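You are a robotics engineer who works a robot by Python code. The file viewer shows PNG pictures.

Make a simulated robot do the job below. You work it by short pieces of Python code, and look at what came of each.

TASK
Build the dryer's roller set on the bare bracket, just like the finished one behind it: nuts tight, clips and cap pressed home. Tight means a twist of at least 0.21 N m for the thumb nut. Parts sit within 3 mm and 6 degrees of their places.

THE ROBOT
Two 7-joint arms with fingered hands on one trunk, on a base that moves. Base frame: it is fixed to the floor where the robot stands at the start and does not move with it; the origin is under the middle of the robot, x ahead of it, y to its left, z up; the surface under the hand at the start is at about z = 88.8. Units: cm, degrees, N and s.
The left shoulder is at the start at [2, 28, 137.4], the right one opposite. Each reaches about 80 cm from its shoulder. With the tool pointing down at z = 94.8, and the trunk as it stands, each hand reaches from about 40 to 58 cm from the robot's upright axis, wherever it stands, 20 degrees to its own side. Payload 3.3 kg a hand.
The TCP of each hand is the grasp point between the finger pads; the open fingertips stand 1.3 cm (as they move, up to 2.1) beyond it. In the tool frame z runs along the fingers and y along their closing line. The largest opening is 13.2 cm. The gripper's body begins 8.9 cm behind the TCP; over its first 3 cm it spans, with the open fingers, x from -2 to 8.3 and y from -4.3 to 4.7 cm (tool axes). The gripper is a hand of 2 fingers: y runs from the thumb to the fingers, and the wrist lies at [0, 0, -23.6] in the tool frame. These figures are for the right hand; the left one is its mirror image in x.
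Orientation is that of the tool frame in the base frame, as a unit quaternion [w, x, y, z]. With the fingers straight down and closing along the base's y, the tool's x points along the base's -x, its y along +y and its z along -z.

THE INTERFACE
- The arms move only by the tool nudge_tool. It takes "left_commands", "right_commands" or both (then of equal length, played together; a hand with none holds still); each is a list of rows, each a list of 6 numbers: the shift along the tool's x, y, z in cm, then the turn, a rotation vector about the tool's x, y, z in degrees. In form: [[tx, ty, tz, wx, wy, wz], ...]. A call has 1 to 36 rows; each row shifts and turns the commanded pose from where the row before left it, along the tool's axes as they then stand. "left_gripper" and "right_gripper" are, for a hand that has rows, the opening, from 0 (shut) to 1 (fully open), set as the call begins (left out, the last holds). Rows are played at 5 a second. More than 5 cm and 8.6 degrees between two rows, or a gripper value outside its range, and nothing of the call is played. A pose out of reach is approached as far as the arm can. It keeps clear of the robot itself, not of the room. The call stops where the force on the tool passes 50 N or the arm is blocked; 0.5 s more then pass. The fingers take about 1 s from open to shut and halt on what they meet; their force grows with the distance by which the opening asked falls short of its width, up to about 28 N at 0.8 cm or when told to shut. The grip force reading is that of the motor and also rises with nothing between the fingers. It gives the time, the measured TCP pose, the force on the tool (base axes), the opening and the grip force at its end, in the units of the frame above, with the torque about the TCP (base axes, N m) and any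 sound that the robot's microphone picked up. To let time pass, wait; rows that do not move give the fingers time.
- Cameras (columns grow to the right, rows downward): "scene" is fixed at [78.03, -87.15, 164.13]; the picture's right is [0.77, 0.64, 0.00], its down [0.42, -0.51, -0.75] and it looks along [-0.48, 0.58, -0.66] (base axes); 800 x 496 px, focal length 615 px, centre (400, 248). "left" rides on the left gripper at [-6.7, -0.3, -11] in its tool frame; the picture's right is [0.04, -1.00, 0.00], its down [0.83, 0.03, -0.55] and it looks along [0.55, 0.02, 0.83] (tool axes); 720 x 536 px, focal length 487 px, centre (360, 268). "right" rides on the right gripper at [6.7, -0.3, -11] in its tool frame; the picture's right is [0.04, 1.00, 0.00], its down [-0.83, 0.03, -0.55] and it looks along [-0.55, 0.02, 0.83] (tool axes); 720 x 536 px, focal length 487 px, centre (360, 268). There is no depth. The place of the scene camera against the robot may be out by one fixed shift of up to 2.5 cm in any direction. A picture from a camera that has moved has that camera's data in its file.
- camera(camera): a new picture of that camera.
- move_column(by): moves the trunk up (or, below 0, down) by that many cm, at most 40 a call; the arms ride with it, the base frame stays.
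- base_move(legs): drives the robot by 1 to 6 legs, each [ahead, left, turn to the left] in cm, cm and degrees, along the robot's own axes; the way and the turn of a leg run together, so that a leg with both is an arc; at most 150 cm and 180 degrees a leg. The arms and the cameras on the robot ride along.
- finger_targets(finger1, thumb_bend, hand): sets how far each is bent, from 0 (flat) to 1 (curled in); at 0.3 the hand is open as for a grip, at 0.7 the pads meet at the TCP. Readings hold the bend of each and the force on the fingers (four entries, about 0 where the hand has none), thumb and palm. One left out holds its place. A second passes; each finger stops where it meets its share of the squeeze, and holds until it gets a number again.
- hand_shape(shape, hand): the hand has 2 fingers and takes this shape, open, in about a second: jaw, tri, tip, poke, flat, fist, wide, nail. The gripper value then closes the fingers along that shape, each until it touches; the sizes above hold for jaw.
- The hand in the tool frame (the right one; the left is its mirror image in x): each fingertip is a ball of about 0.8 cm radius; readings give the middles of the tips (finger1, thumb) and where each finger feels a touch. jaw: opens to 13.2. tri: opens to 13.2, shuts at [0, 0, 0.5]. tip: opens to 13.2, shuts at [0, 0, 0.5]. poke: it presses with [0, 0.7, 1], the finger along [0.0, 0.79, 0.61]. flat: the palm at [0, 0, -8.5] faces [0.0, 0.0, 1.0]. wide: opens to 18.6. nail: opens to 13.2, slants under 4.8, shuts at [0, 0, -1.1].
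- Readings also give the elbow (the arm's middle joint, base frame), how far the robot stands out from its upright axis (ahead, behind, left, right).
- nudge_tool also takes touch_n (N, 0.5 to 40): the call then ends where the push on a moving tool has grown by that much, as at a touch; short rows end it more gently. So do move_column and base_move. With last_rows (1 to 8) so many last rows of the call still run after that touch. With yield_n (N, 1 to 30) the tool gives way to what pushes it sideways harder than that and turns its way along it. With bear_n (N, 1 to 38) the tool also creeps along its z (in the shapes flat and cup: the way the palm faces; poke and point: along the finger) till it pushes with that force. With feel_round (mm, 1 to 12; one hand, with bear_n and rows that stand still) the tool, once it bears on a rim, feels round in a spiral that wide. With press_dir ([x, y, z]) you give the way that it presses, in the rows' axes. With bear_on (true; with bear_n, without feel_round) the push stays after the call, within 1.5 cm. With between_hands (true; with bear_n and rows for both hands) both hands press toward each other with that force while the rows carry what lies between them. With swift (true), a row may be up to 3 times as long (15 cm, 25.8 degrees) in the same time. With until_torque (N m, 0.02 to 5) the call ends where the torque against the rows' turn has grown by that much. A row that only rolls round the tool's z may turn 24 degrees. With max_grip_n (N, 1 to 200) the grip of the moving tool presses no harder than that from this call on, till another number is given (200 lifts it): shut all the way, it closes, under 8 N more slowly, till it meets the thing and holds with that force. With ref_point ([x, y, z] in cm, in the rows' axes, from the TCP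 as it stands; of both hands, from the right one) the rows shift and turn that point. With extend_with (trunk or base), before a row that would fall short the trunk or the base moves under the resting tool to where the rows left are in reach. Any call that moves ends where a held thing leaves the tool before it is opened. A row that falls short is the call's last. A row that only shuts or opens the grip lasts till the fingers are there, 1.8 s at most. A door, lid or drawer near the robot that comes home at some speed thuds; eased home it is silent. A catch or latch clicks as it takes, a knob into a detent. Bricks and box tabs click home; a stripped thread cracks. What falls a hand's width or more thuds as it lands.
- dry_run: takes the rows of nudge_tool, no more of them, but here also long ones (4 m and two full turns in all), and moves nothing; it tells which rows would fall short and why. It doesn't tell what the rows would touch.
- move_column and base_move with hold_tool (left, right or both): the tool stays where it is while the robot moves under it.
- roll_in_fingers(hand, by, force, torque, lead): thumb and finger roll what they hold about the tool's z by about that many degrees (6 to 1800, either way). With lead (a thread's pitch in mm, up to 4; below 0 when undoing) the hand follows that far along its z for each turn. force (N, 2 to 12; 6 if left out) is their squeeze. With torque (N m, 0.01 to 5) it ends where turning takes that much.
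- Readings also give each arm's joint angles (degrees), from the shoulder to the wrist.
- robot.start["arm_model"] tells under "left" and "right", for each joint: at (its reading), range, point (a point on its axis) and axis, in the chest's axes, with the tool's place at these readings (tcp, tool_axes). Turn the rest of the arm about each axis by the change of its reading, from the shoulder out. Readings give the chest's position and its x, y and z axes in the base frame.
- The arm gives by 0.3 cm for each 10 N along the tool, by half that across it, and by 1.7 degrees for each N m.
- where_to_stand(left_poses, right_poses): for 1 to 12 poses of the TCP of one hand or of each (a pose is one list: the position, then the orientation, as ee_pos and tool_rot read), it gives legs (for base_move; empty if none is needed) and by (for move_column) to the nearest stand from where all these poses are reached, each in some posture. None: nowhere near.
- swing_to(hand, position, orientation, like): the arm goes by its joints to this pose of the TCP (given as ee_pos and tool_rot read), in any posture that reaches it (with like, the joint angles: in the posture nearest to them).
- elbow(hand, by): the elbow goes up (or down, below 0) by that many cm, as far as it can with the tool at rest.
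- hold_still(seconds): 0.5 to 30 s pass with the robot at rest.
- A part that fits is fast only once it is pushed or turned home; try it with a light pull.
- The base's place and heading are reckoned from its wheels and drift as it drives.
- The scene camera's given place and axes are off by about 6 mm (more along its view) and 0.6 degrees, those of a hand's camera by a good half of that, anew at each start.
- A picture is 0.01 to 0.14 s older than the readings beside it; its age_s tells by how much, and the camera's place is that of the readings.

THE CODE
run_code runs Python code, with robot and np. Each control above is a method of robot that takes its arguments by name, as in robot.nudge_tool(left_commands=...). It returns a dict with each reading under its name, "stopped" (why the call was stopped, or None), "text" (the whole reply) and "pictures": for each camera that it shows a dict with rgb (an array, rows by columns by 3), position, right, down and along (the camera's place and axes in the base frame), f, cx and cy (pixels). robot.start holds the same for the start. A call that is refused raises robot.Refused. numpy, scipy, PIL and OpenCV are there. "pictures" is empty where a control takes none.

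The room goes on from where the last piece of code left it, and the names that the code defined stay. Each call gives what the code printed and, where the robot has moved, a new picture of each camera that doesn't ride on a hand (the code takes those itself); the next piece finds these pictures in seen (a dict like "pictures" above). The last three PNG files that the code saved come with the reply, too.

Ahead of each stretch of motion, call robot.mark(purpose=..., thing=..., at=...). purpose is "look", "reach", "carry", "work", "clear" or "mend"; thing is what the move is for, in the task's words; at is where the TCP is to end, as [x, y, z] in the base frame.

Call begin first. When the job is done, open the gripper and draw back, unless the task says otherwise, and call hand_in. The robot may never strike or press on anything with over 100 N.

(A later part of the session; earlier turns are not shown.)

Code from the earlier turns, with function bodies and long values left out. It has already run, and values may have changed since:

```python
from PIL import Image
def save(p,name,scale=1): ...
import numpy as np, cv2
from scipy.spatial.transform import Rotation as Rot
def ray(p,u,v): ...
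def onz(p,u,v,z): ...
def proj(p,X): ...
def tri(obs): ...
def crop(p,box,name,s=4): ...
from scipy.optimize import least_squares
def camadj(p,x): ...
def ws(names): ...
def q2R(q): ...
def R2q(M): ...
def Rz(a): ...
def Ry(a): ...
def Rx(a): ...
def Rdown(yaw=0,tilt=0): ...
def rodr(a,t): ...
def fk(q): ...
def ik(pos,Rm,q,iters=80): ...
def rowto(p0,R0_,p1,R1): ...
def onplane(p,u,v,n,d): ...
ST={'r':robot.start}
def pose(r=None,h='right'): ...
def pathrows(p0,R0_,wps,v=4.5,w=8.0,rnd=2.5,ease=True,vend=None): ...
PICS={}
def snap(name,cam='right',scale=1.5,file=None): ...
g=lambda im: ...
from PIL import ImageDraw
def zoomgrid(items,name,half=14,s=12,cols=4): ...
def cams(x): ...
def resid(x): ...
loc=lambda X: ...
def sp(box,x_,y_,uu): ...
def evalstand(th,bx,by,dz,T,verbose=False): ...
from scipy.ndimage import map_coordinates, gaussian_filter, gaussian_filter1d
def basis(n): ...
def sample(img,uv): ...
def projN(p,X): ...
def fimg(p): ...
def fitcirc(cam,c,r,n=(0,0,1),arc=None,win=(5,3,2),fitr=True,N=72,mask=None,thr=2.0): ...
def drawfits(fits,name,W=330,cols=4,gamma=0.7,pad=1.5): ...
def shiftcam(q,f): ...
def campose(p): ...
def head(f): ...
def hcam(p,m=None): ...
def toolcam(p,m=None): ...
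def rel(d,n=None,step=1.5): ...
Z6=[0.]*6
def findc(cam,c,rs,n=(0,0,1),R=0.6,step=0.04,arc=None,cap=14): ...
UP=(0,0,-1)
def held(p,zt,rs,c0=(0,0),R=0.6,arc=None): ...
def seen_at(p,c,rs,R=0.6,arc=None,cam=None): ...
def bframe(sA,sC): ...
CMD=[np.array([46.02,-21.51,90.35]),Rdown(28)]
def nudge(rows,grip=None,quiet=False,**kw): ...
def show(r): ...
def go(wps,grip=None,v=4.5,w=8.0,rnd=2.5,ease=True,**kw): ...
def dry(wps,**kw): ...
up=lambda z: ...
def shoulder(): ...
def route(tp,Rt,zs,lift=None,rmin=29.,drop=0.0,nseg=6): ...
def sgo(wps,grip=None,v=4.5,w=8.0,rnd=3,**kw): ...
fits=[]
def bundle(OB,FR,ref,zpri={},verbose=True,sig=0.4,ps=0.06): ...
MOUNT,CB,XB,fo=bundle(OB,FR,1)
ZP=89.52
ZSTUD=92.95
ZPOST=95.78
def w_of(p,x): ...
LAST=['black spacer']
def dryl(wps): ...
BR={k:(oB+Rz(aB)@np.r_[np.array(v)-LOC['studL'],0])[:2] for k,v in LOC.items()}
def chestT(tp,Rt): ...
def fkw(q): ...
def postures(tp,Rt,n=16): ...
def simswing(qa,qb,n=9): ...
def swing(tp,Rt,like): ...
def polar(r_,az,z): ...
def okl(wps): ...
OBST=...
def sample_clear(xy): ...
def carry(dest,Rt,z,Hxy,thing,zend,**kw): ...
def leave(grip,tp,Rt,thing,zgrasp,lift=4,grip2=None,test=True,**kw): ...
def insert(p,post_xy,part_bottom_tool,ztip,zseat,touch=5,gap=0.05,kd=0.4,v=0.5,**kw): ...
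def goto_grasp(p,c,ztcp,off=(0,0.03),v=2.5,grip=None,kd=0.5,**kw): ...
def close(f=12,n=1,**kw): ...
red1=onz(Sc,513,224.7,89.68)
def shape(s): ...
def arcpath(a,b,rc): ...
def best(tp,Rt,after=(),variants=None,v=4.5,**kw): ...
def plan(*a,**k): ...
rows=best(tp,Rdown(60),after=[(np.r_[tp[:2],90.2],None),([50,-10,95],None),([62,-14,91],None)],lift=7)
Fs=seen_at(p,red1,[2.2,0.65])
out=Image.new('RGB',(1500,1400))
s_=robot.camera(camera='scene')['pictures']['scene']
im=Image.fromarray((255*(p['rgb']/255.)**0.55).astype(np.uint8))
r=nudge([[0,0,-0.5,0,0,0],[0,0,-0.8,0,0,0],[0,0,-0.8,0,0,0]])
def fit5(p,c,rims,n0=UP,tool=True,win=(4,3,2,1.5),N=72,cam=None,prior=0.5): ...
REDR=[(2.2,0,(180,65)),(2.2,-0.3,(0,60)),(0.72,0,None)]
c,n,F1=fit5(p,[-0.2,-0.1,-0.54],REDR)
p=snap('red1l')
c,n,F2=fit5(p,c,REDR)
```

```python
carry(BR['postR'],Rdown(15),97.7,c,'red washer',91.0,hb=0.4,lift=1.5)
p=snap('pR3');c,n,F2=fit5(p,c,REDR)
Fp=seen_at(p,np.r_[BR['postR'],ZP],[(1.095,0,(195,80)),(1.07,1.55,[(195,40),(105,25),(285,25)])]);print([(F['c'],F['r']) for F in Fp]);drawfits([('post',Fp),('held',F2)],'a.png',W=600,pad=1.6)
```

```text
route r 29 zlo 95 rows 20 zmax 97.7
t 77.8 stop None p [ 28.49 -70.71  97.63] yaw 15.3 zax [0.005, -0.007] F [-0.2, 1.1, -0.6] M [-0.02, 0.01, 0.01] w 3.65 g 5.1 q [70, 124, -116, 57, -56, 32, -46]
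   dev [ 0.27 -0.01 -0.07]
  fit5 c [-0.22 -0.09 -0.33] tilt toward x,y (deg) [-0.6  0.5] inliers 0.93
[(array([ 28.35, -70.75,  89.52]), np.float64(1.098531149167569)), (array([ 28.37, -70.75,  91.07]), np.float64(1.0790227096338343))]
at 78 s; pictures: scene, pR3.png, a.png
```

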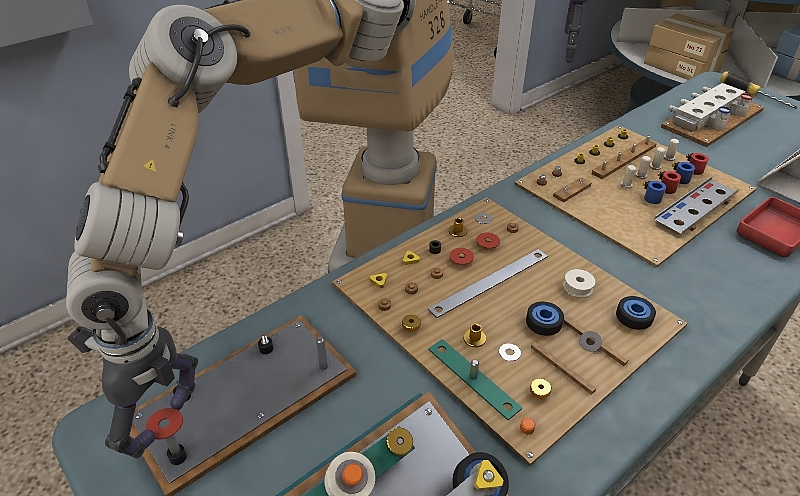

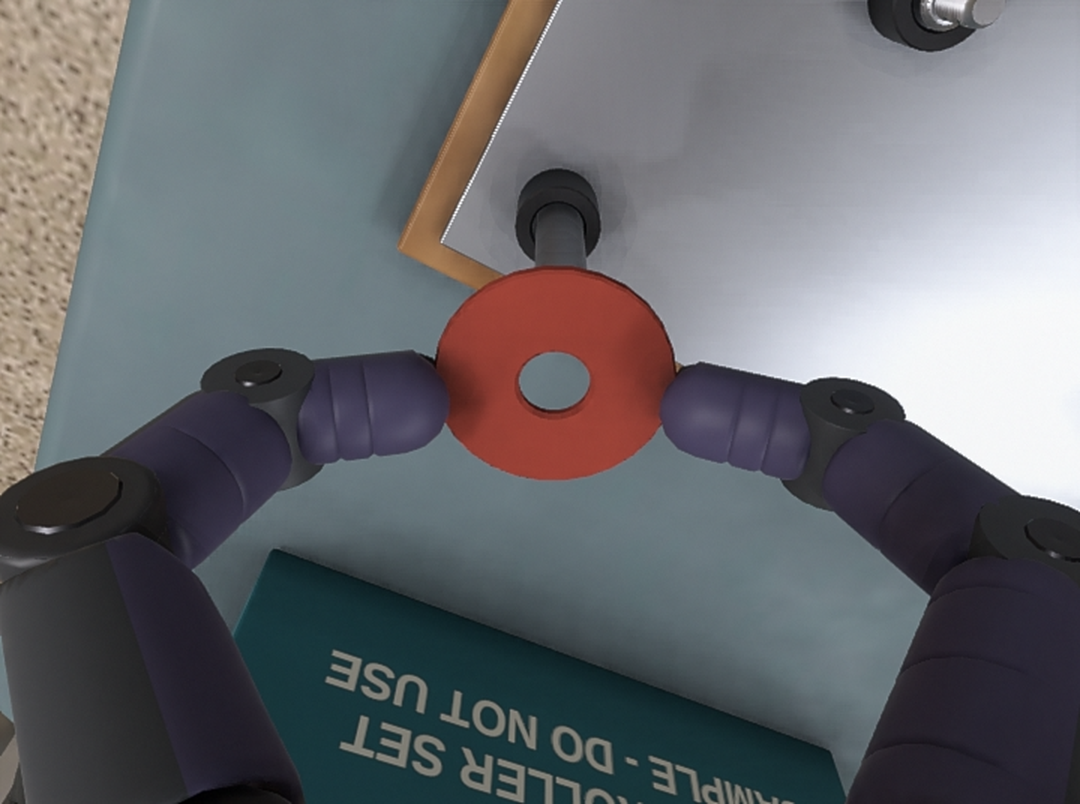

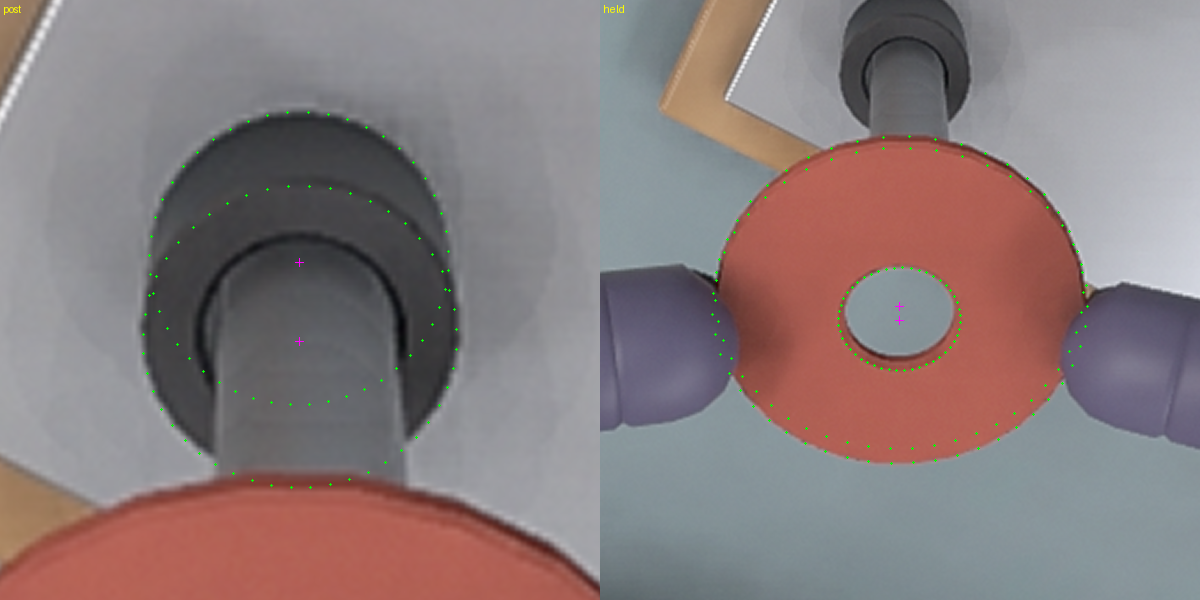

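```python
insert(p,(Fp[0]['c']+Fp[1]['c'])/2,[-0.19,-0.09,-0.08],ZPOST,ZP+1.6,touch=3.5,gap=0.05)
p=snap('pR4');c,n,F2=fit5(p,c,REDR[:2]);print(ST['r']['right_finger forces'])
```

```text
correction [-0.34 -0.01] bottom z 97.71 dev [ 0.2  -0.01 -0.05]
t 81.2 stop stopped in row 14 (right hand): the force on the tool changed by as much as was asked; the commanded pose now lies on the row's line, as far along as the tool got p [ 28.23 -70.68  92.2 ] yaw 15.3 zax [0.005, -0.009] F [0.4, 0.4, -0.2] M [-0.03, 0.02, -0.02] w 2.79 g 5.0 q [82, 120, -131, 52, -50, 31, -45]
   >> stopped in row 14 (right hand): the force on the tool changed by as much as was asked; the commanded pose now lies on the row's line, as far along as the tool got
   dev [0.2  0.03 1.08]
  fit5 c [ 0.13 -0.15 -0.64] tilt toward x,y (deg) [4.5 0.1] inliers 0.47
[0.0, 0.1, 0.1, 0.0, 0.0, 0.0]
at 82 s; pictures: scene, pR4.png
```

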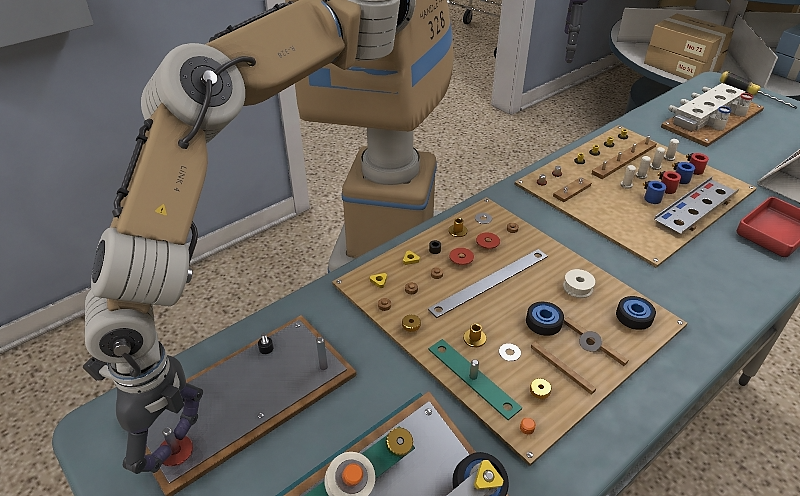

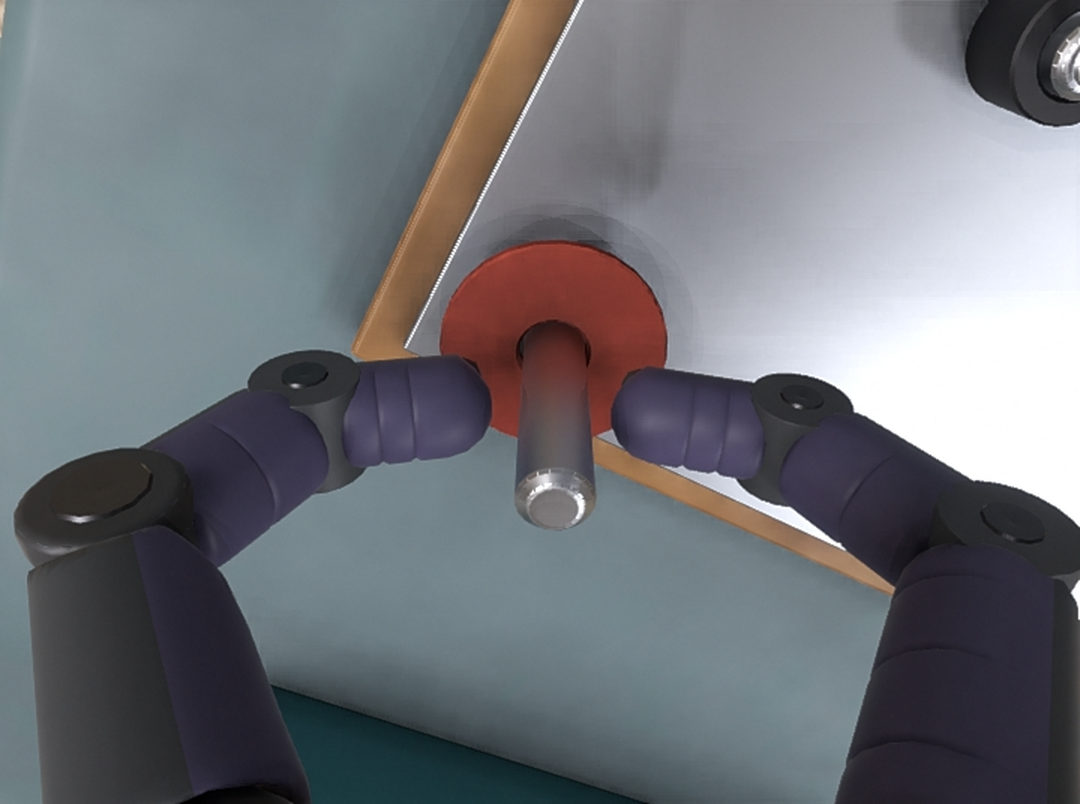

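```python
c=(XB['armA']+XB['armB'])/2;d=XB['armB']-XB['armA'];yawA=np.degrees(np.arctan2(d[1],d[0]))+90;print(c,yawA)
tp=np.r_[c[:2],96.2]
rows=best(tp,Rdown(yawA),after=[(np.r_[tp[:2],90.8],None),([55,-25,95],None),([62,-14,91],None)],lift=6,skip=('pin0',))
robot.mark(purpose='clear',thing='red washer',at=[28.3,-70.7,98.5])
shape('jaw')
robot.mark(purpose='reach',thing='green idler arm',at=[float(c[0]),float(c[1]),90.9]);LAST[0]='green idler arm'
r=nudge(rows,0.25);print(r['right_fingertips'])
p=snap('armh');fits=[]
for n in('armA','armB'):
    F=seen_at(p,np.r_[XB[n][:2],89.2],[0.67])[0];fits.append((n,F));print(F['c'],F['r'],F['n'])
Fp=seen_at(p,np.r_[c[:2],89.2],[(0.55,0,(yawA+180,85))],R=0.4)[0];print(Fp['c'],Fp['r']);fits.append(('pin',Fp));drawfits(fits,'a.png',W=400,pad=3)
```

```text
[ 51.04 -35.28  89.17] 78.92266061151604
  near sample 29
  near sample 31
  near sample 27
  near sample 33
  near sample 29
  near sample 31
  near sample 27
  near sample 25
  near sample 33
  near sample 29
  near sample 31
  near sample 33
  near sample 27
  near sample 31
  near sample 35
Traceback (most recent call last):
  File "code53", line 3, in <module>
    rows=best(tp,Rdown(yawA),after=[(np.r_[tp[:2],90.8],None),([55,-25,95],None),([62,-14,91],None)],lift=6,skip=('pin0',))
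  File "code46", line 43, in best
    raise RuntimeError('no route')
RuntimeError: no route
at 82 s; pictures: none, as the robot has not moved
```

```python
_arc=arcpath
def arcpath(a,b,rc):
    q=_arc(a,b,rc);sh=shoulder()[:2];r_=np.linalg.norm(q,axis=1);red=np.zeros(len(q));n=len(q)
    need=np.minimum(8.5,np.minimum(sample_clear(sh+a)+np.arange(n)*0.1,sample_clear(sh+b)+np.arange(n)[::-1]*0.1))
    for i in range(n):
        while sample_clear(sh+q[i]*(1-red[i]/r_[i]))<need[i]-1e-6: red[i]+=0.1
    if red.max()>0:
        i0=int(red.argmax());s=np.arange(n);prof=np.where(s<=i0,np.sin(np.pi/2*s/max(i0,1)),np.sin(np.pi/2*(n-1-s)/max(n-1-i0,1)))
        red=np.maximum(red,prof*red.max())
    return q*(1-red/r_)[:,None]
rows=best(tp,Rdown(yawA),after=[(np.r_[tp[:2],90.8],None),([55,-25,95],None),([62,-14,91],None)],lift=6,skip=('pin0',))
print([w_[0].round(1).tolist() for w_ in ST['W']])
robot.mark(purpose='clear',thing='red washer',at=[28.3,-70.7,98.5])
shape('jaw')
robot.mark(purpose='reach',thing='green idler arm',at=[float(c[0]),float(c[1]),90.9]);LAST[0]='green idler arm'
r=nudge(rows,0.25);print(r['right_fingertips'])
p=snap('armh');fits=[]
for n in('armA','armB'):
    F=seen_at(p,np.r_[XB[n][:2],89.2],[0.67])[0];fits.append((n,F));print(F['c'],F['r'],F['n'])
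Fp=seen_at(p,np.r_[c[:2],89.2],[(0.55,0,(yawA+180,85))],R=0.4)[0];print(Fp['c'],Fp['r']);fits.append(('pin',Fp));drawfits(fits,'a.png',W=400,pad=3)
```

```text
route r 29 zlo 95 rows 13 zmax 98.5
[[28.2, -70.7, 98.5], [30.6, -66.6, 98.5], [33.0, -62.6, 97.2], [35.3, -58.5, 96.2], [37.7, -54.5, 96.2], [40.0, -50.4, 96.2], [42.5, -46.4, 96.2], [45.0, -42.5, 96.2], [47.9, -38.8, 96.2], [51.0, -35.3, 96.2]]
t 82.8 stop None p [ 28.2  -70.63  92.05] yaw 15.3 zax [0.005, -0.007] F [0.3, 0.2, -0.5] M [0.01, 0.01, 0.02] w 12.19 g 0.1 q [82, 120, -131, 52, -50, 31, -45]
   tips [[0.01, 6.95, 0.63], [-0.09, -7.0, 0.64]]
t 86.1 stop None p [ 51.11 -35.1   96.3 ] yaw 78.8 zax [-0.008, 0.006] F [0.3, 0.4, -0.4] M [0.01, 0.0, -0.02] w 3.54 g 0.1 q [66, 91, -78, 108, -78, -3, -34]
   dev [0.07 0.18 0.1 ]
[[-0.03, 2.42, 0.47], [0.03, -2.67, 0.5]]
[ 44.31 -33.93  89.2 ] 0.668152317523727 1.0
[ 57.61 -36.52  89.2 ] 0.6717307625337354 1.0
[ 50.96 -35.18  89.2 ] 0.6074434005060613
at 86 s; pictures: scene, armh.png, a.png
```

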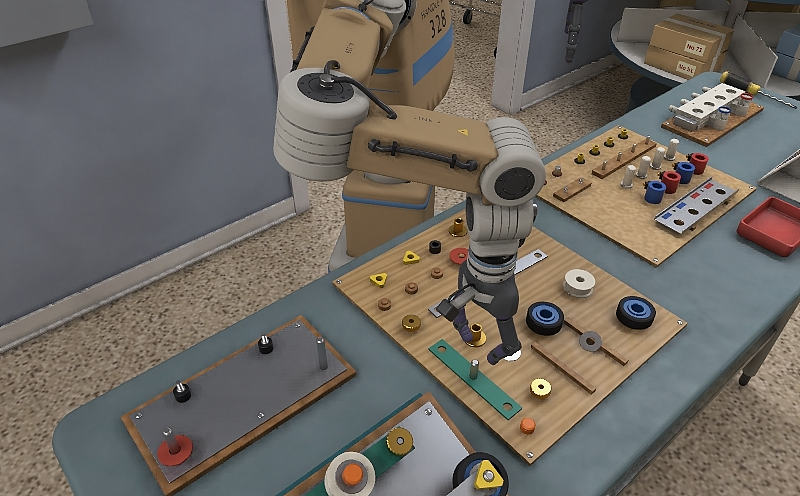

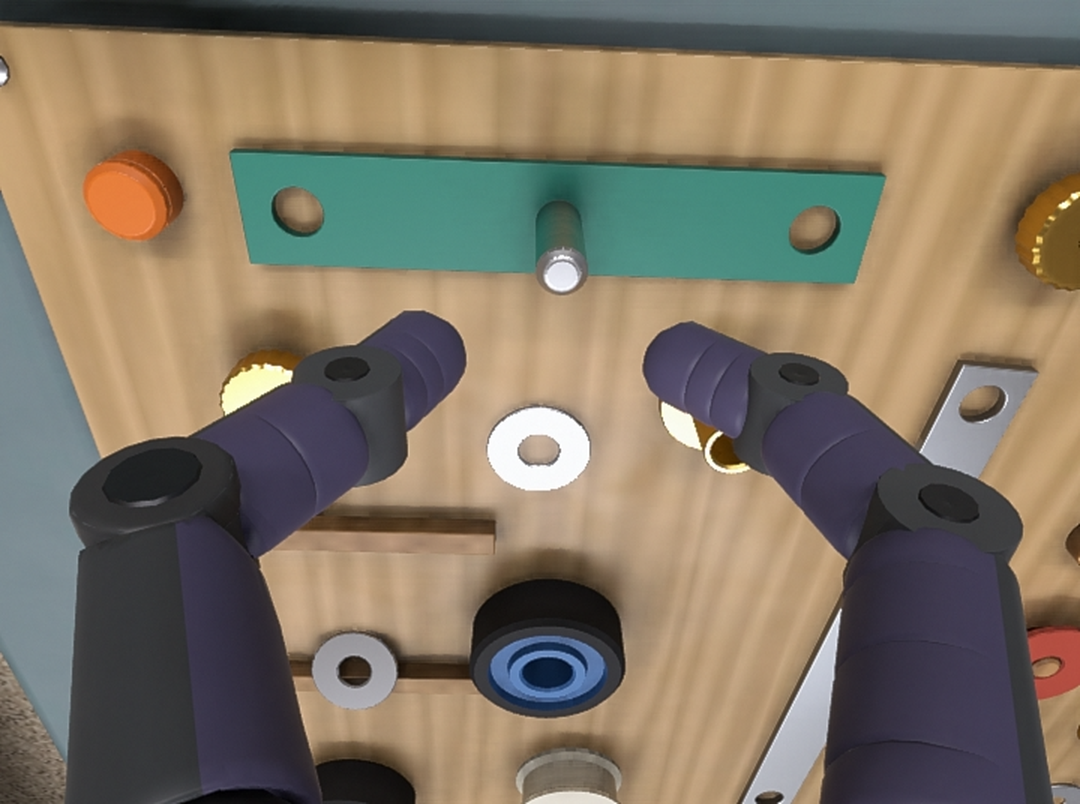

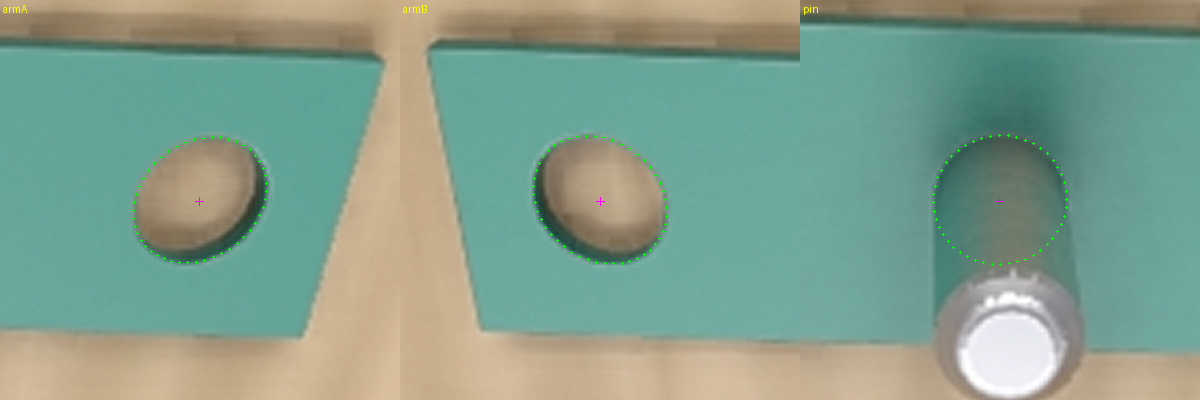

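```python
goto_grasp(p,(fits[0][1]['c']+fits[1][1]['c'])/2,90.9,off=(0,0.0))
r=close(16);zt=r['right_ee_pos'][2]-89.2
p=snap('armg')
def holes(p,zt,half,r_=0.67,c0=(0,0),R=0.6):
    tc=toolcam(p);out=[]
    for sg in(1,-1):
        c=findc(tc,[c0[0],c0[1]+sg*half,zt],[r_],n=UP,R=R);F=fitcirc(tc,c,r_,n=UP,win=(3,2,1.5));out.append(F);print('  hole',F['c'],'r %.3f n %.2f'%(F['r'],F['n']))
    return out
Hs=holes(p,zt,6.78);drawfits([('h',Hs[0]),('h',Hs[1])],'a.png',W=400,pad=3)
```

```text
grasp correction [-0.12 -0.06 -5.32]
t 87.5 stop None p [ 51.03 -35.3   91.  ] yaw 78.8 zax [-0.001, 0.007] F [0.3, -0.6, 0.5] M [0.0, -0.02, 0.02] w 3.54 g 0.1 q [59, 88, -83, 104, -66, -6, -37]
   dev [ 0.1  -0.01  0.1 ]
t 89.9 stop None p [ 50.87 -35.21  91.06] yaw 78.8 zax [-0.001, 0.007] F [0.5, -0.5, -0.2] M [-0.02, 0.0, 0.0] w 0.91 g 9.8 q [59, 88, -83, 104, -66, -6, -37]
   dev [-0.09  0.08  0.13]
   tips [[0.05, 1.3, 0.5], [-0.01, -1.03, 0.37]] [7.0, 0.0, 0.0, 0.0, 7.0, 0.1]
  hole [0.04 6.85 1.86] r 0.666 n 1.00
  hole [-0.04 -6.72  1.86] r 0.677 n 1.00
at 90 s; pictures: scene, armg.png, a.png
```

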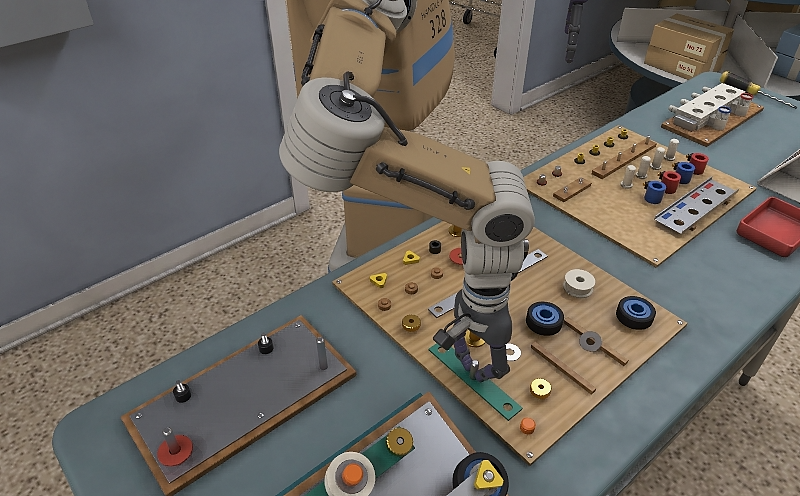

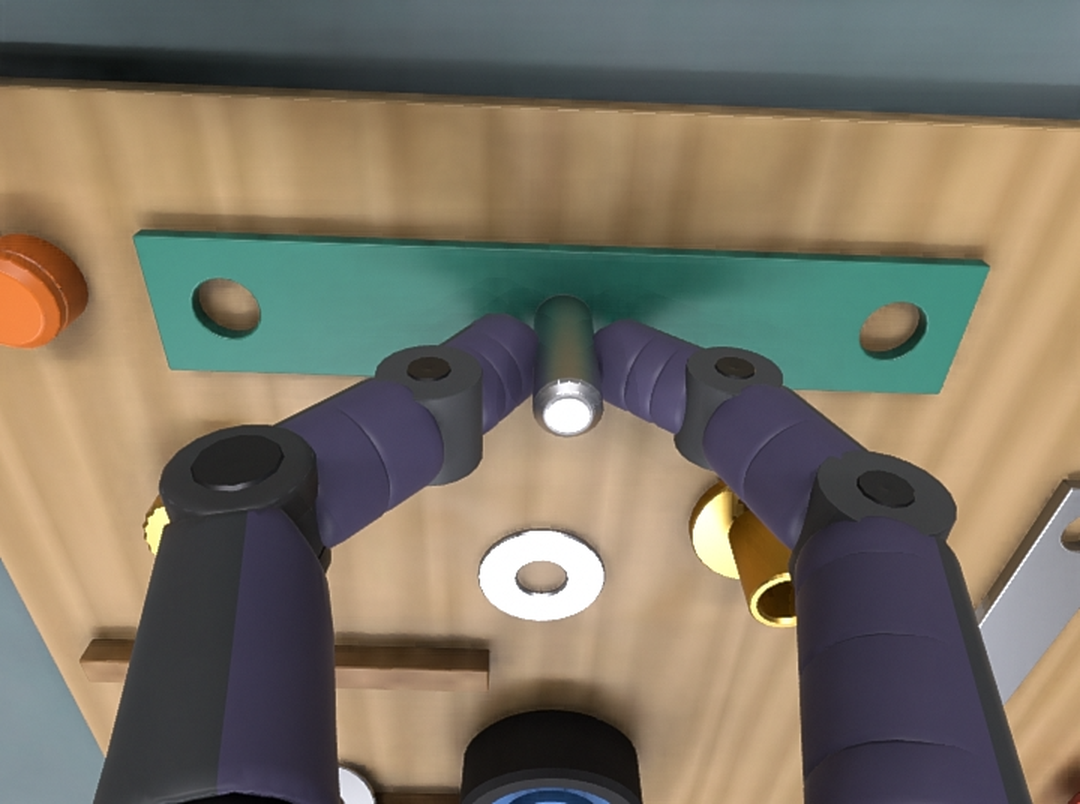

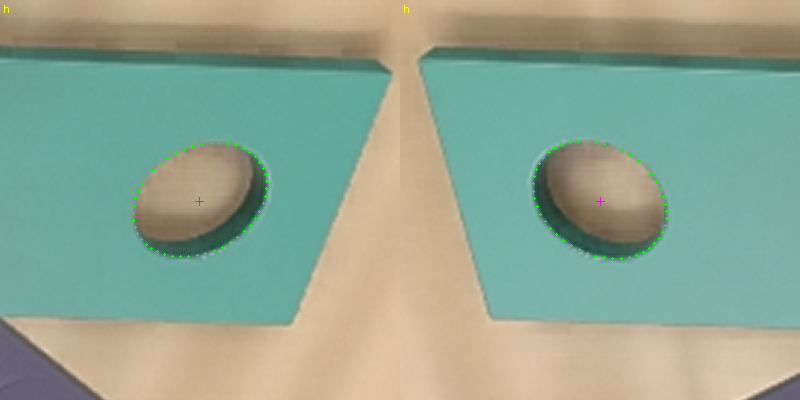

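```python
BR['studR']=np.array([20.85,-64.38]);BR['studL']=np.array([23.52,-51.1]);BR['pin']=(BR['studR']+BR['studL'])/2
d=BR['studL']-BR['studR'];yawB=np.degrees(np.arctan2(d[1],d[0]))-90;print(yawB,np.linalg.norm(d))
OBST.pop('pin0')
carry(BR['pin'],Rdown(yawB+0.3),98.0,[0,0.07],'green idler arm',93.4,hb=2.3,rp=8.5,lift=3.5,sr=(0.15,1),margin=1.1)
print([w_[0].round(1).tolist() for w_ in ST['W']])
p=snap('arm1');Hs=holes(p,zt,6.78);fits=[('h',Hs[0]),('h',Hs[1])];Sd=[]
for n in('studL','studR'):
    Fp=seen_at(p,np.r_[BR[n],ZP],[(1.095,0,(yawB+180+(45 if n=='studR' else -45)*-1*0,70)),(1.07,1.58,(yawB+180,110))]);print(n,[(F['c'],round(F['r'],3),F['n']) for F in Fp]);fits.append((n,Fp));Sd.append(Fp)
drawfits(fits,'a.png',W=400,pad=2)
```

```text
-11.367999698470342 13.545748410479202
route r 29 zlo 95 rows 15 zmax 99.2
t 93.4 stop None p [ 22.23 -58.01  98.08] yaw -10.9 zax [-0.002, 0.004] F [0.4, 0.3, -0.4] M [0.03, -0.01, -0.03] w 0.84 g 16.2 q [59, 147, -115, 108, -43, 13, 0]
   dev [ 0.06 -0.2   0.08]
[[50.9, -35.3, 95.1], [47.3, -38.1, 96.7], [43.7, -40.9, 98.3], [40.1, -43.7, 99.2], [36.6, -46.5, 99.2], [33.0, -49.4, 99.2], [29.4, -52.2, 99.2], [25.8, -55.0, 99.2], [22.2, -57.8, 98.0]]
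  hole [0.13 6.76 1.86] r 0.660 n 0.88
  hole [-0.07 -6.82  1.86] r 0.696 n 0.93
studL [(array([ 23.6 , -51.29,  89.52]), np.float64(1.116), 0.8928571428571429), (array([ 23.55, -51.29,  91.1 ]), np.float64(1.055), 0.9090909090909091)]
studR [(array([ 21.  , -64.73,  89.52]), np.float64(1.149), 0.9642857142857143), (array([ 20.92, -64.71,  91.1 ]), np.float64(1.064), 0.9090909090909091)]
at 93 s; pictures: scene, arm1.png, a.png
```

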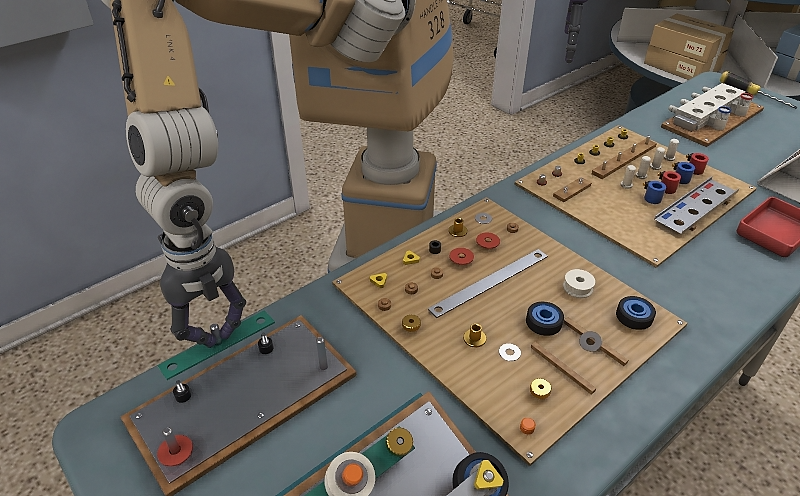

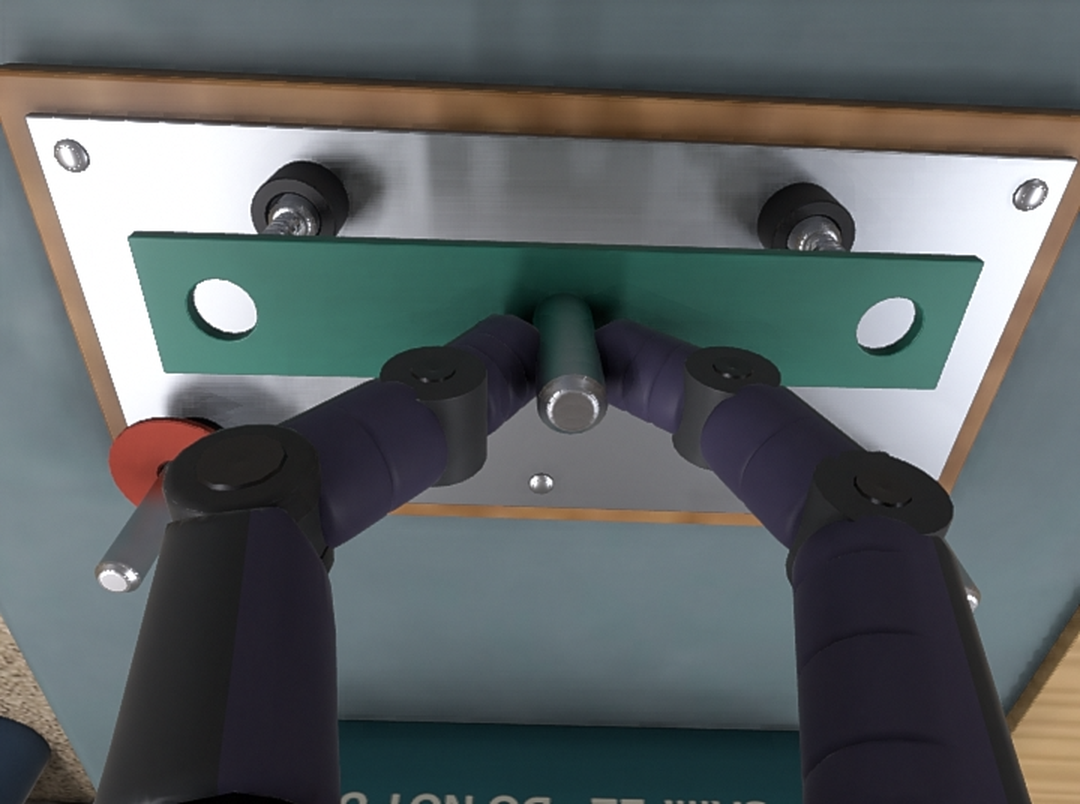

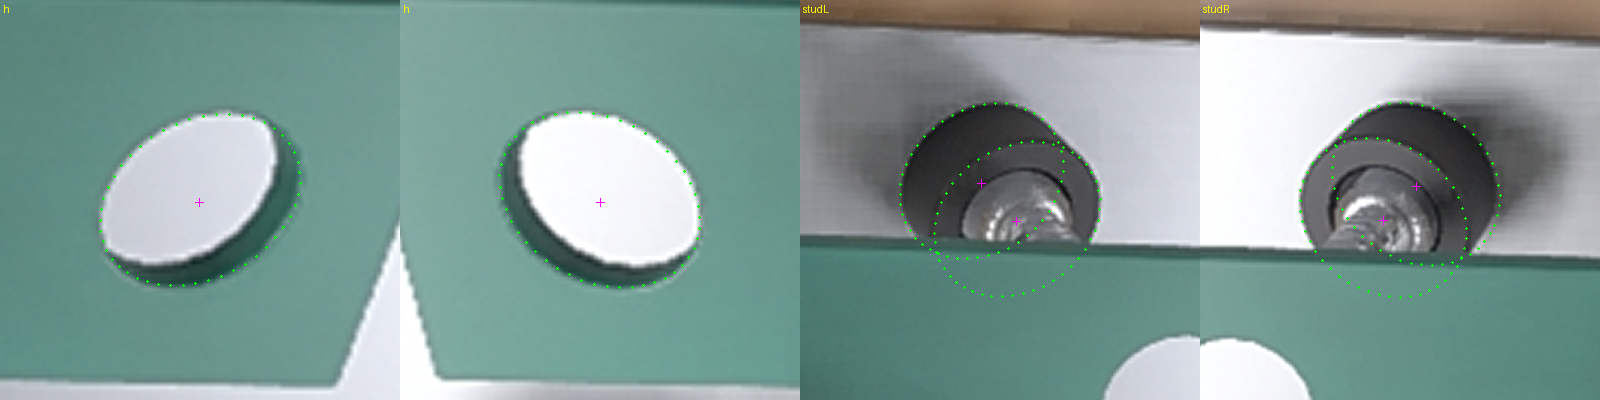

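```python
def circ(c,r_,arc=None,N=48):
    th=np.arange(N)*2*np.pi/N
    if arc is not None: th=th[np.abs((np.degrees(th)-arc[0]+180)%360-180)<=arc[1]]
    return np.array(c,float)+r_*np.stack([np.cos(th),np.sin(th),0*th],1),np.stack([-np.sin(th),np.cos(th),0*th],1)
def seg(a,b,N=20):
    a,b=np.array(a,float),np.array(b,float);s=(np.arange(N)+.5)/N;return a+(b-a)*s[:,None],np.tile((b-a)/np.linalg.norm(b-a),(N,1))
def fitmodel(cam,modelf,x0,sig,win=(5,3,2,1.5),name=None,box=None,sc=3):
    """x = [pos3, rotvec3 deg, extra...]; modelf(extra)->list of (pts,tangents)"""
    img=fimg(cam);x0=np.array(x0,float);x=x0.copy();sig=np.array(sig,float)
    def model(x):
        L=modelf(x[6:]);Rm=Rot.from_rotvec(np.radians(x[3:6])).as_matrix();return np.vstack([l[0] for l in L])@Rm.T+x[:3],np.vstack([l[1] for l in L])@Rm.T
    for w in win:
        X,Tg=model(x);uv=projN(cam,X);tg=projN(cam,X+.01*Tg)-uv;tg/=np.linalg.norm(tg,axis=1)[:,None];nr=np.stack([tg[:,1],-tg[:,0]],1)
        s=np.arange(-w-1,w+1.01,0.25)
        pr=np.mean([sample(img,uv[:,None]+nr[:,None]*s[None,:,None]+tg[:,None]*k) for k in(-.7,0,.7)],0)
        g=np.linalg.norm(gaussian_filter1d(pr,2.5,axis=1,order=1),axis=2)*4
        gw=g*np.exp(-0.5*(s/(w*0.9))**2); gw[:,np.abs(s)>w]=0;gw[:,1:-1]*=(g[:,1:-1]>=g[:,:-2])&(g[:,1:-1]>=g[:,2:])
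        i=gw.argmax(1);k=np.arange(len(i));E=uv+nr*s[i][:,None];ok=(gw[k,i]>2)&(E[:,0]>2)&(E[:,0]<img.shape[1]-2)&(E[:,1]>2)&(E[:,1]<img.shape[0]-2)
        def f(x):
            e=((projN(cam,model(x)[0][ok])-E[ok])*nr[ok]).sum(1);k_=0.6 if w<4 else 1.2
            return np.r_[np.sign(e)*k_*np.sqrt(np.log1p((e/k_)**2)),(x-x0)/sig*1.5]
        so=least_squares(f,x);x=so.x
    print('  model',x.round(2),'inliers %.2f'%((np.abs(so.fun[:ok.sum()])<0.6).sum()/len(ok)))
    if name:
        uv=projN(cam,model(x)[0]);box=box or (max(0,uv[:,0].min()-25),max(0,uv[:,1].min()-25),min(720,uv[:,0].max()+25),min(536,uv[:,1].max()+25))
        sc=min(1500/(box[2]-box[0]),1000/(box[3]-box[1]));Wd,Hd=int((box[2]-box[0])*sc),int((box[3]-box[1])*sc)
        im=Image.fromarray((255*(cam['rgb']/255.)**0.75).astype(np.uint8)).transform((Wd,Hd),Image.EXTENT,box,Image.BICUBIC);d=ImageDraw.Draw(im)
        for pt in (uv-box[:2])*sc: d.ellipse([pt[0]-1.2,pt[1]-1.2,pt[0]+1.2,pt[1]+1.2],fill=(255,0,255))
        im.save(name)
    return x
def xf(x,pt): return Rot.from_rotvec(np.radians(x[3:6])).apply(pt)+x[:3]
def armmodel(e):
    hw,hl,ph=e   # tool-like axes: z down, top face at z=0
    return [circ([0,6.78,0],0.67,(130,110)),circ([0,-6.78,0],0.67,(230,110)),seg([hw,-hl,.4],[hw,hl,.4],40),seg([-hw,-hl,0],[-hw,-5,0],12),seg([-hw,5,0],[-hw,hl,0],12),seg([-hw,hl,0],[hw,hl,0],14),seg([-hw,-hl,0],[hw,-hl,0],14),
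            circ([0,0,-ph],0.6,(90,35)),circ([0,0,-ph],0.6,(270,35)),circ([0,0,-ph-0.3],0.36,(180,60)),circ([0,0,0],0.6,(0,70))]
xg=fitmodel(toolcam(PICS['armg']),armmodel,[0,0.06,1.86,0,0,-0.3,1.5,8.35,3.0],[1,1,.01,.1,.1,5,.2,.2,.5],name='a.png')
x1=fitmodel(toolcam(PICS['arm1']),armmodel,[0,-0.03,1.86,1.5,0,-0.3,*xg[6:]],[1,1,.3,5,5,5,.001,.001,.001],name='b.png')
print(xf(x1,[0,6.78,0.4]),xf(x1,[0,-6.78,0.4]))
```

```text
model [-0.01  0.06  1.86  0.09 -0.   -0.27  1.47  8.27  3.11] inliers 0.88
  model [0.03 0.08 1.83 1.85 0.08 0.08 1.47 8.27 3.11] inliers 0.89
[0.02 6.85 2.45] [ 0.04 -6.71  2.01]
at 93 s; pictures: a.png, b.png
```

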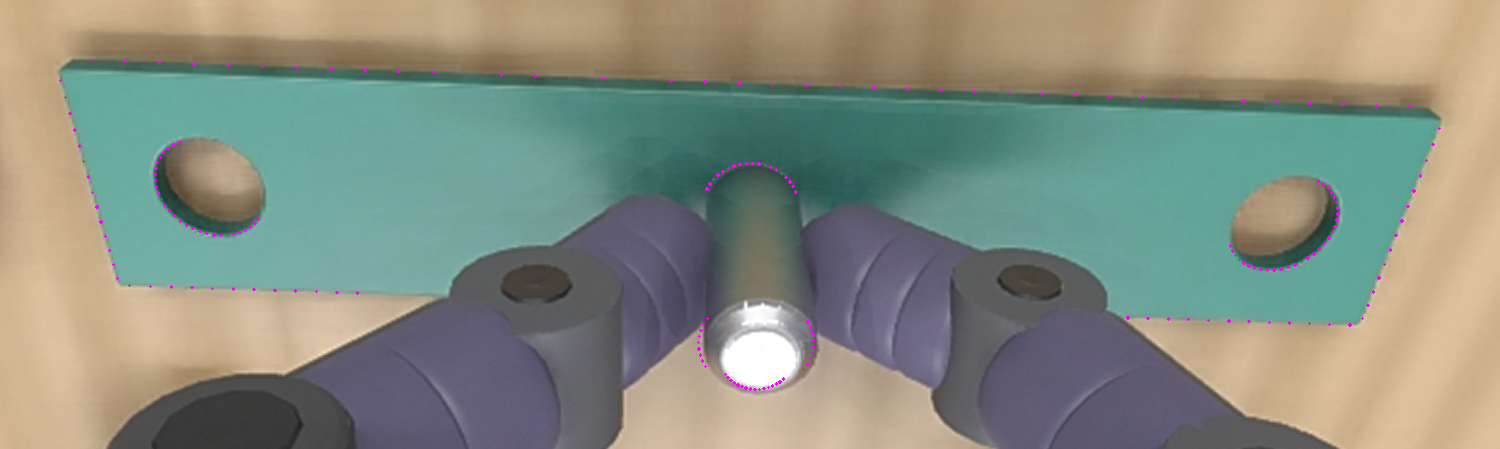

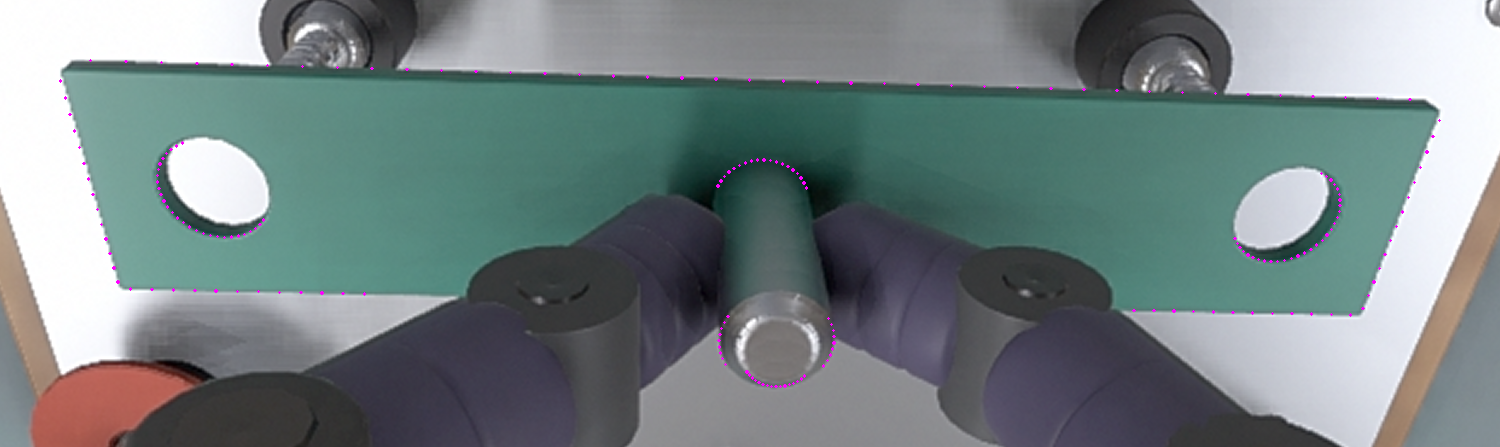

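```python
def two_hole(p,hA,hB,uvA,uvB,zref,ztip,zseat,touch=6,kd=0.4,gap=0.05,nrm_tool=None,v=0.4,go_=True):
    """hA,hB: hole bottoms in the tool frame; uvA,uvB: pixels of the two axes at height zref"""
    cam=hcam(p);L=np.linalg.norm(hA-hB)
    dz=least_squares(lambda z:[np.linalg.norm(onz(cam,*uvA,zref+z[0])-onz(cam,*uvB,zref+z[0]))-L,z[0]*0.25],[0.]).x[0]
    A,B=onz(cam,*uvA,zref+dz),onz(cam,*uvB,zref+dz);a,b=w_of(p,hA),w_of(p,hB)
    nt=p['Rt']@np.array(nrm_tool if nrm_tool is not None else UP,float)
    Rc=Rot.align_vectors([(A-B)/np.linalg.norm(A-B),[0,0,1]],[(a-b)/L,nt],weights=[10,1])[0]
    m=(a+b)/2;M=(A+B)/2;t=p['tcp'][0];dev=t-CMD[0]
    tnew=np.r_[M[:2],m[2]]+Rc.apply(t-m);d=tnew-t;print('dz %.2f'%dz,'shift',d,'turn',np.degrees(Rc.as_rotvec()),'bottom z %.2f'%m[2],'dev',dev,'A,B',A,B)
    a0=CMD[0]+d+kd*dev;Rn=Rc.as_matrix()@CMD[1];h=m[2]-ztip
    W=[(a0-[0,0,max(min(h-0.6,h*0.6),0.0)],Rn),(a0-[0,0,m[2]-zseat-gap-dz],Rn)]
    if go_: return nudge(pathrows(CMD[0],CMD[1],W,v=v,w=1,rnd=0.3,ease=False),touch_n=touch)
two_hole(p,xf(x1,[0,6.78,0.4]),xf(x1,[0,-6.78,0.4]),Sd[0][1]['uv'],Sd[1][1]['uv'],91.1,ZSTUD,ZP+1.6,nrm_tool=Rot.from_rotvec(np.radians(x1[3:6])).apply(UP))
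p=snap('arm2');x2=fitmodel(toolcam(p),armmodel,x1,[1,1,.3,5,5,5,.001,.001,.001]);print(w_of(p,xf(x2,[0,6.78,0.4])),w_of(p,xf(x2,[0,-6.78,0.4])))
```

```text
dz 0.14 shift [-0.05 -0.13 -0.  ] turn [ 1.61 -0.48 -0.01] bottom z 95.85 dev [ 0.04 -0.15  0.06] A,B [ 23.49 -51.33  91.24] [ 20.88 -64.65  91.24]
t 96.3 stop None p [ 22.27 -57.97  93.29] yaw -10.9 zax [0.006, 0.024] F [-1.2, -0.6, -1.8] M [-0.01, -0.03, 0.02] w 0.83 g 15.9 q [61, 140, -126, 103, -31, 12, 1]
   dev [ 0.11  0.08 -0.21]
  model [0.07 0.1  1.8  1.5  1.03 0.2  1.47 8.27 3.11] inliers 0.82
[ 23.53 -51.16  91.08] [ 20.92 -64.46  91.1 ]
at 96 s; pictures: scene, arm2.png
```

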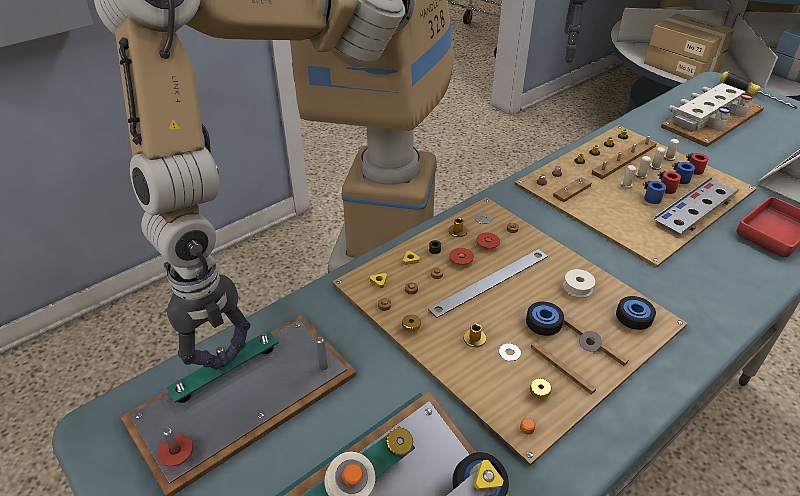

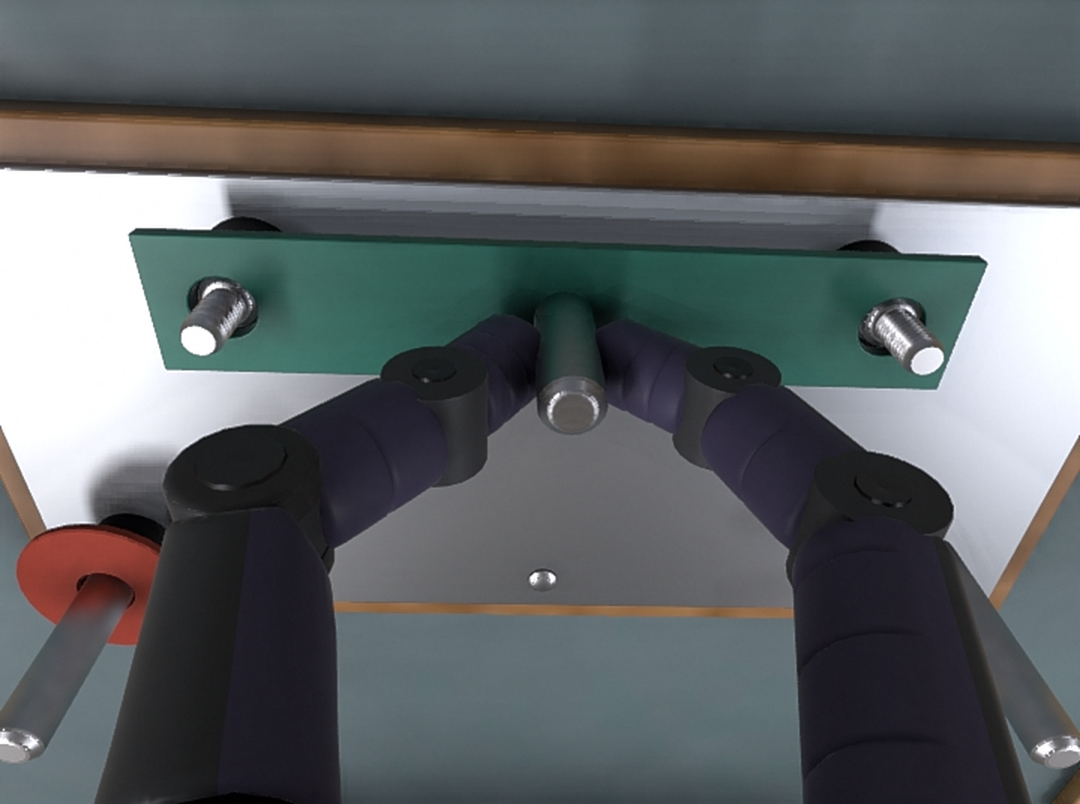

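```python
crop(PICS['arm2'],(555,185,645,265),'a.png',10)
OBST['pin']=[*BR['pin'],0.6,94.95];OBST['postR']=[*BR['postR'],0.6,ZPOST]
c=XB['nutB'];tp=np.r_[c[:2],94.2]
save_=[CMD[0].copy(),CMD[1].copy()]
liftrows=pathrows(CMD[0],CMD[1],[(up(97.8),Rdown(yawB))],v=2.5)
def best2(pre,tp,Rt,after=(),variants=None,v=4.5,**kw):
    """plan from the end of the rows pre"""
    keep=[CMD[0].copy(),CMD[1].copy()];p,Rm=CMD
    for w_ in pre: p=p+Rm@np.array(w_[:3]);Rm=Rm@Rot.from_rotvec(np.radians(w_[3:])).as_matrix()
    CMD[0],CMD[1]=p,Rm;od=robot.dry_run
    try:
        for rc,zlo in variants or ((29,95),(31,95),(27,95),(33,95),(29,94),(31,94),(27,94),(25,94),(33,94),(29,97),(31,97),(33,97),(27,96),(31,99),(35,98)):
            W=plan(tp,Rt,rc=rc,zlo=zlo,**kw)
            if W is None: continue
            rows=pathrows(CMD[0],CMD[1],W,v,8,2.5);ex=[];p,Rm=np.array(tp,float),Rt
            for q,Rn in after:
                Rn=Rm if Rn is None else Rn;ex.append(rowto(p,Rm,np.array(q,float),Rn));p,Rm=np.array(q,float),Rn
            t=robot.dry_run(right_commands=pre+rows+ex)['text'].split('\n')[0]
            if t.startswith('every'): print('route r',rc,'zlo',zlo,'rows',len(rows));ST['W']=W;return rows
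            print('  no',rc,zlo,len(rows),t[t.find('('):][:100])
        raise RuntimeError('no route')
    finally: CMD[0],CMD[1]=keep
rows=best2(liftrows,tp,Rdown(20),after=[(np.r_[tp[:2],90.3],None),([60,-25,95],None),([62,-14,91],None)],lift=0)
print([w_[0].round(1).tolist() for w_ in ST['W']])
```

```text
route r 29 zlo 95 rows 12
[[26.0, -55.4, 97.6], [29.7, -52.7, 98.5], [33.5, -50.0, 98.5], [37.3, -47.4, 98.5], [41.1, -44.7, 97.4], [44.9, -42.1, 95.8], [48.7, -39.4, 95.0], [52.4, -36.7, 95.0], [56.2, -34.1, 95.0], [60.0, -31.4, 94.2]]
at 96 s; pictures: scene, a.png
```

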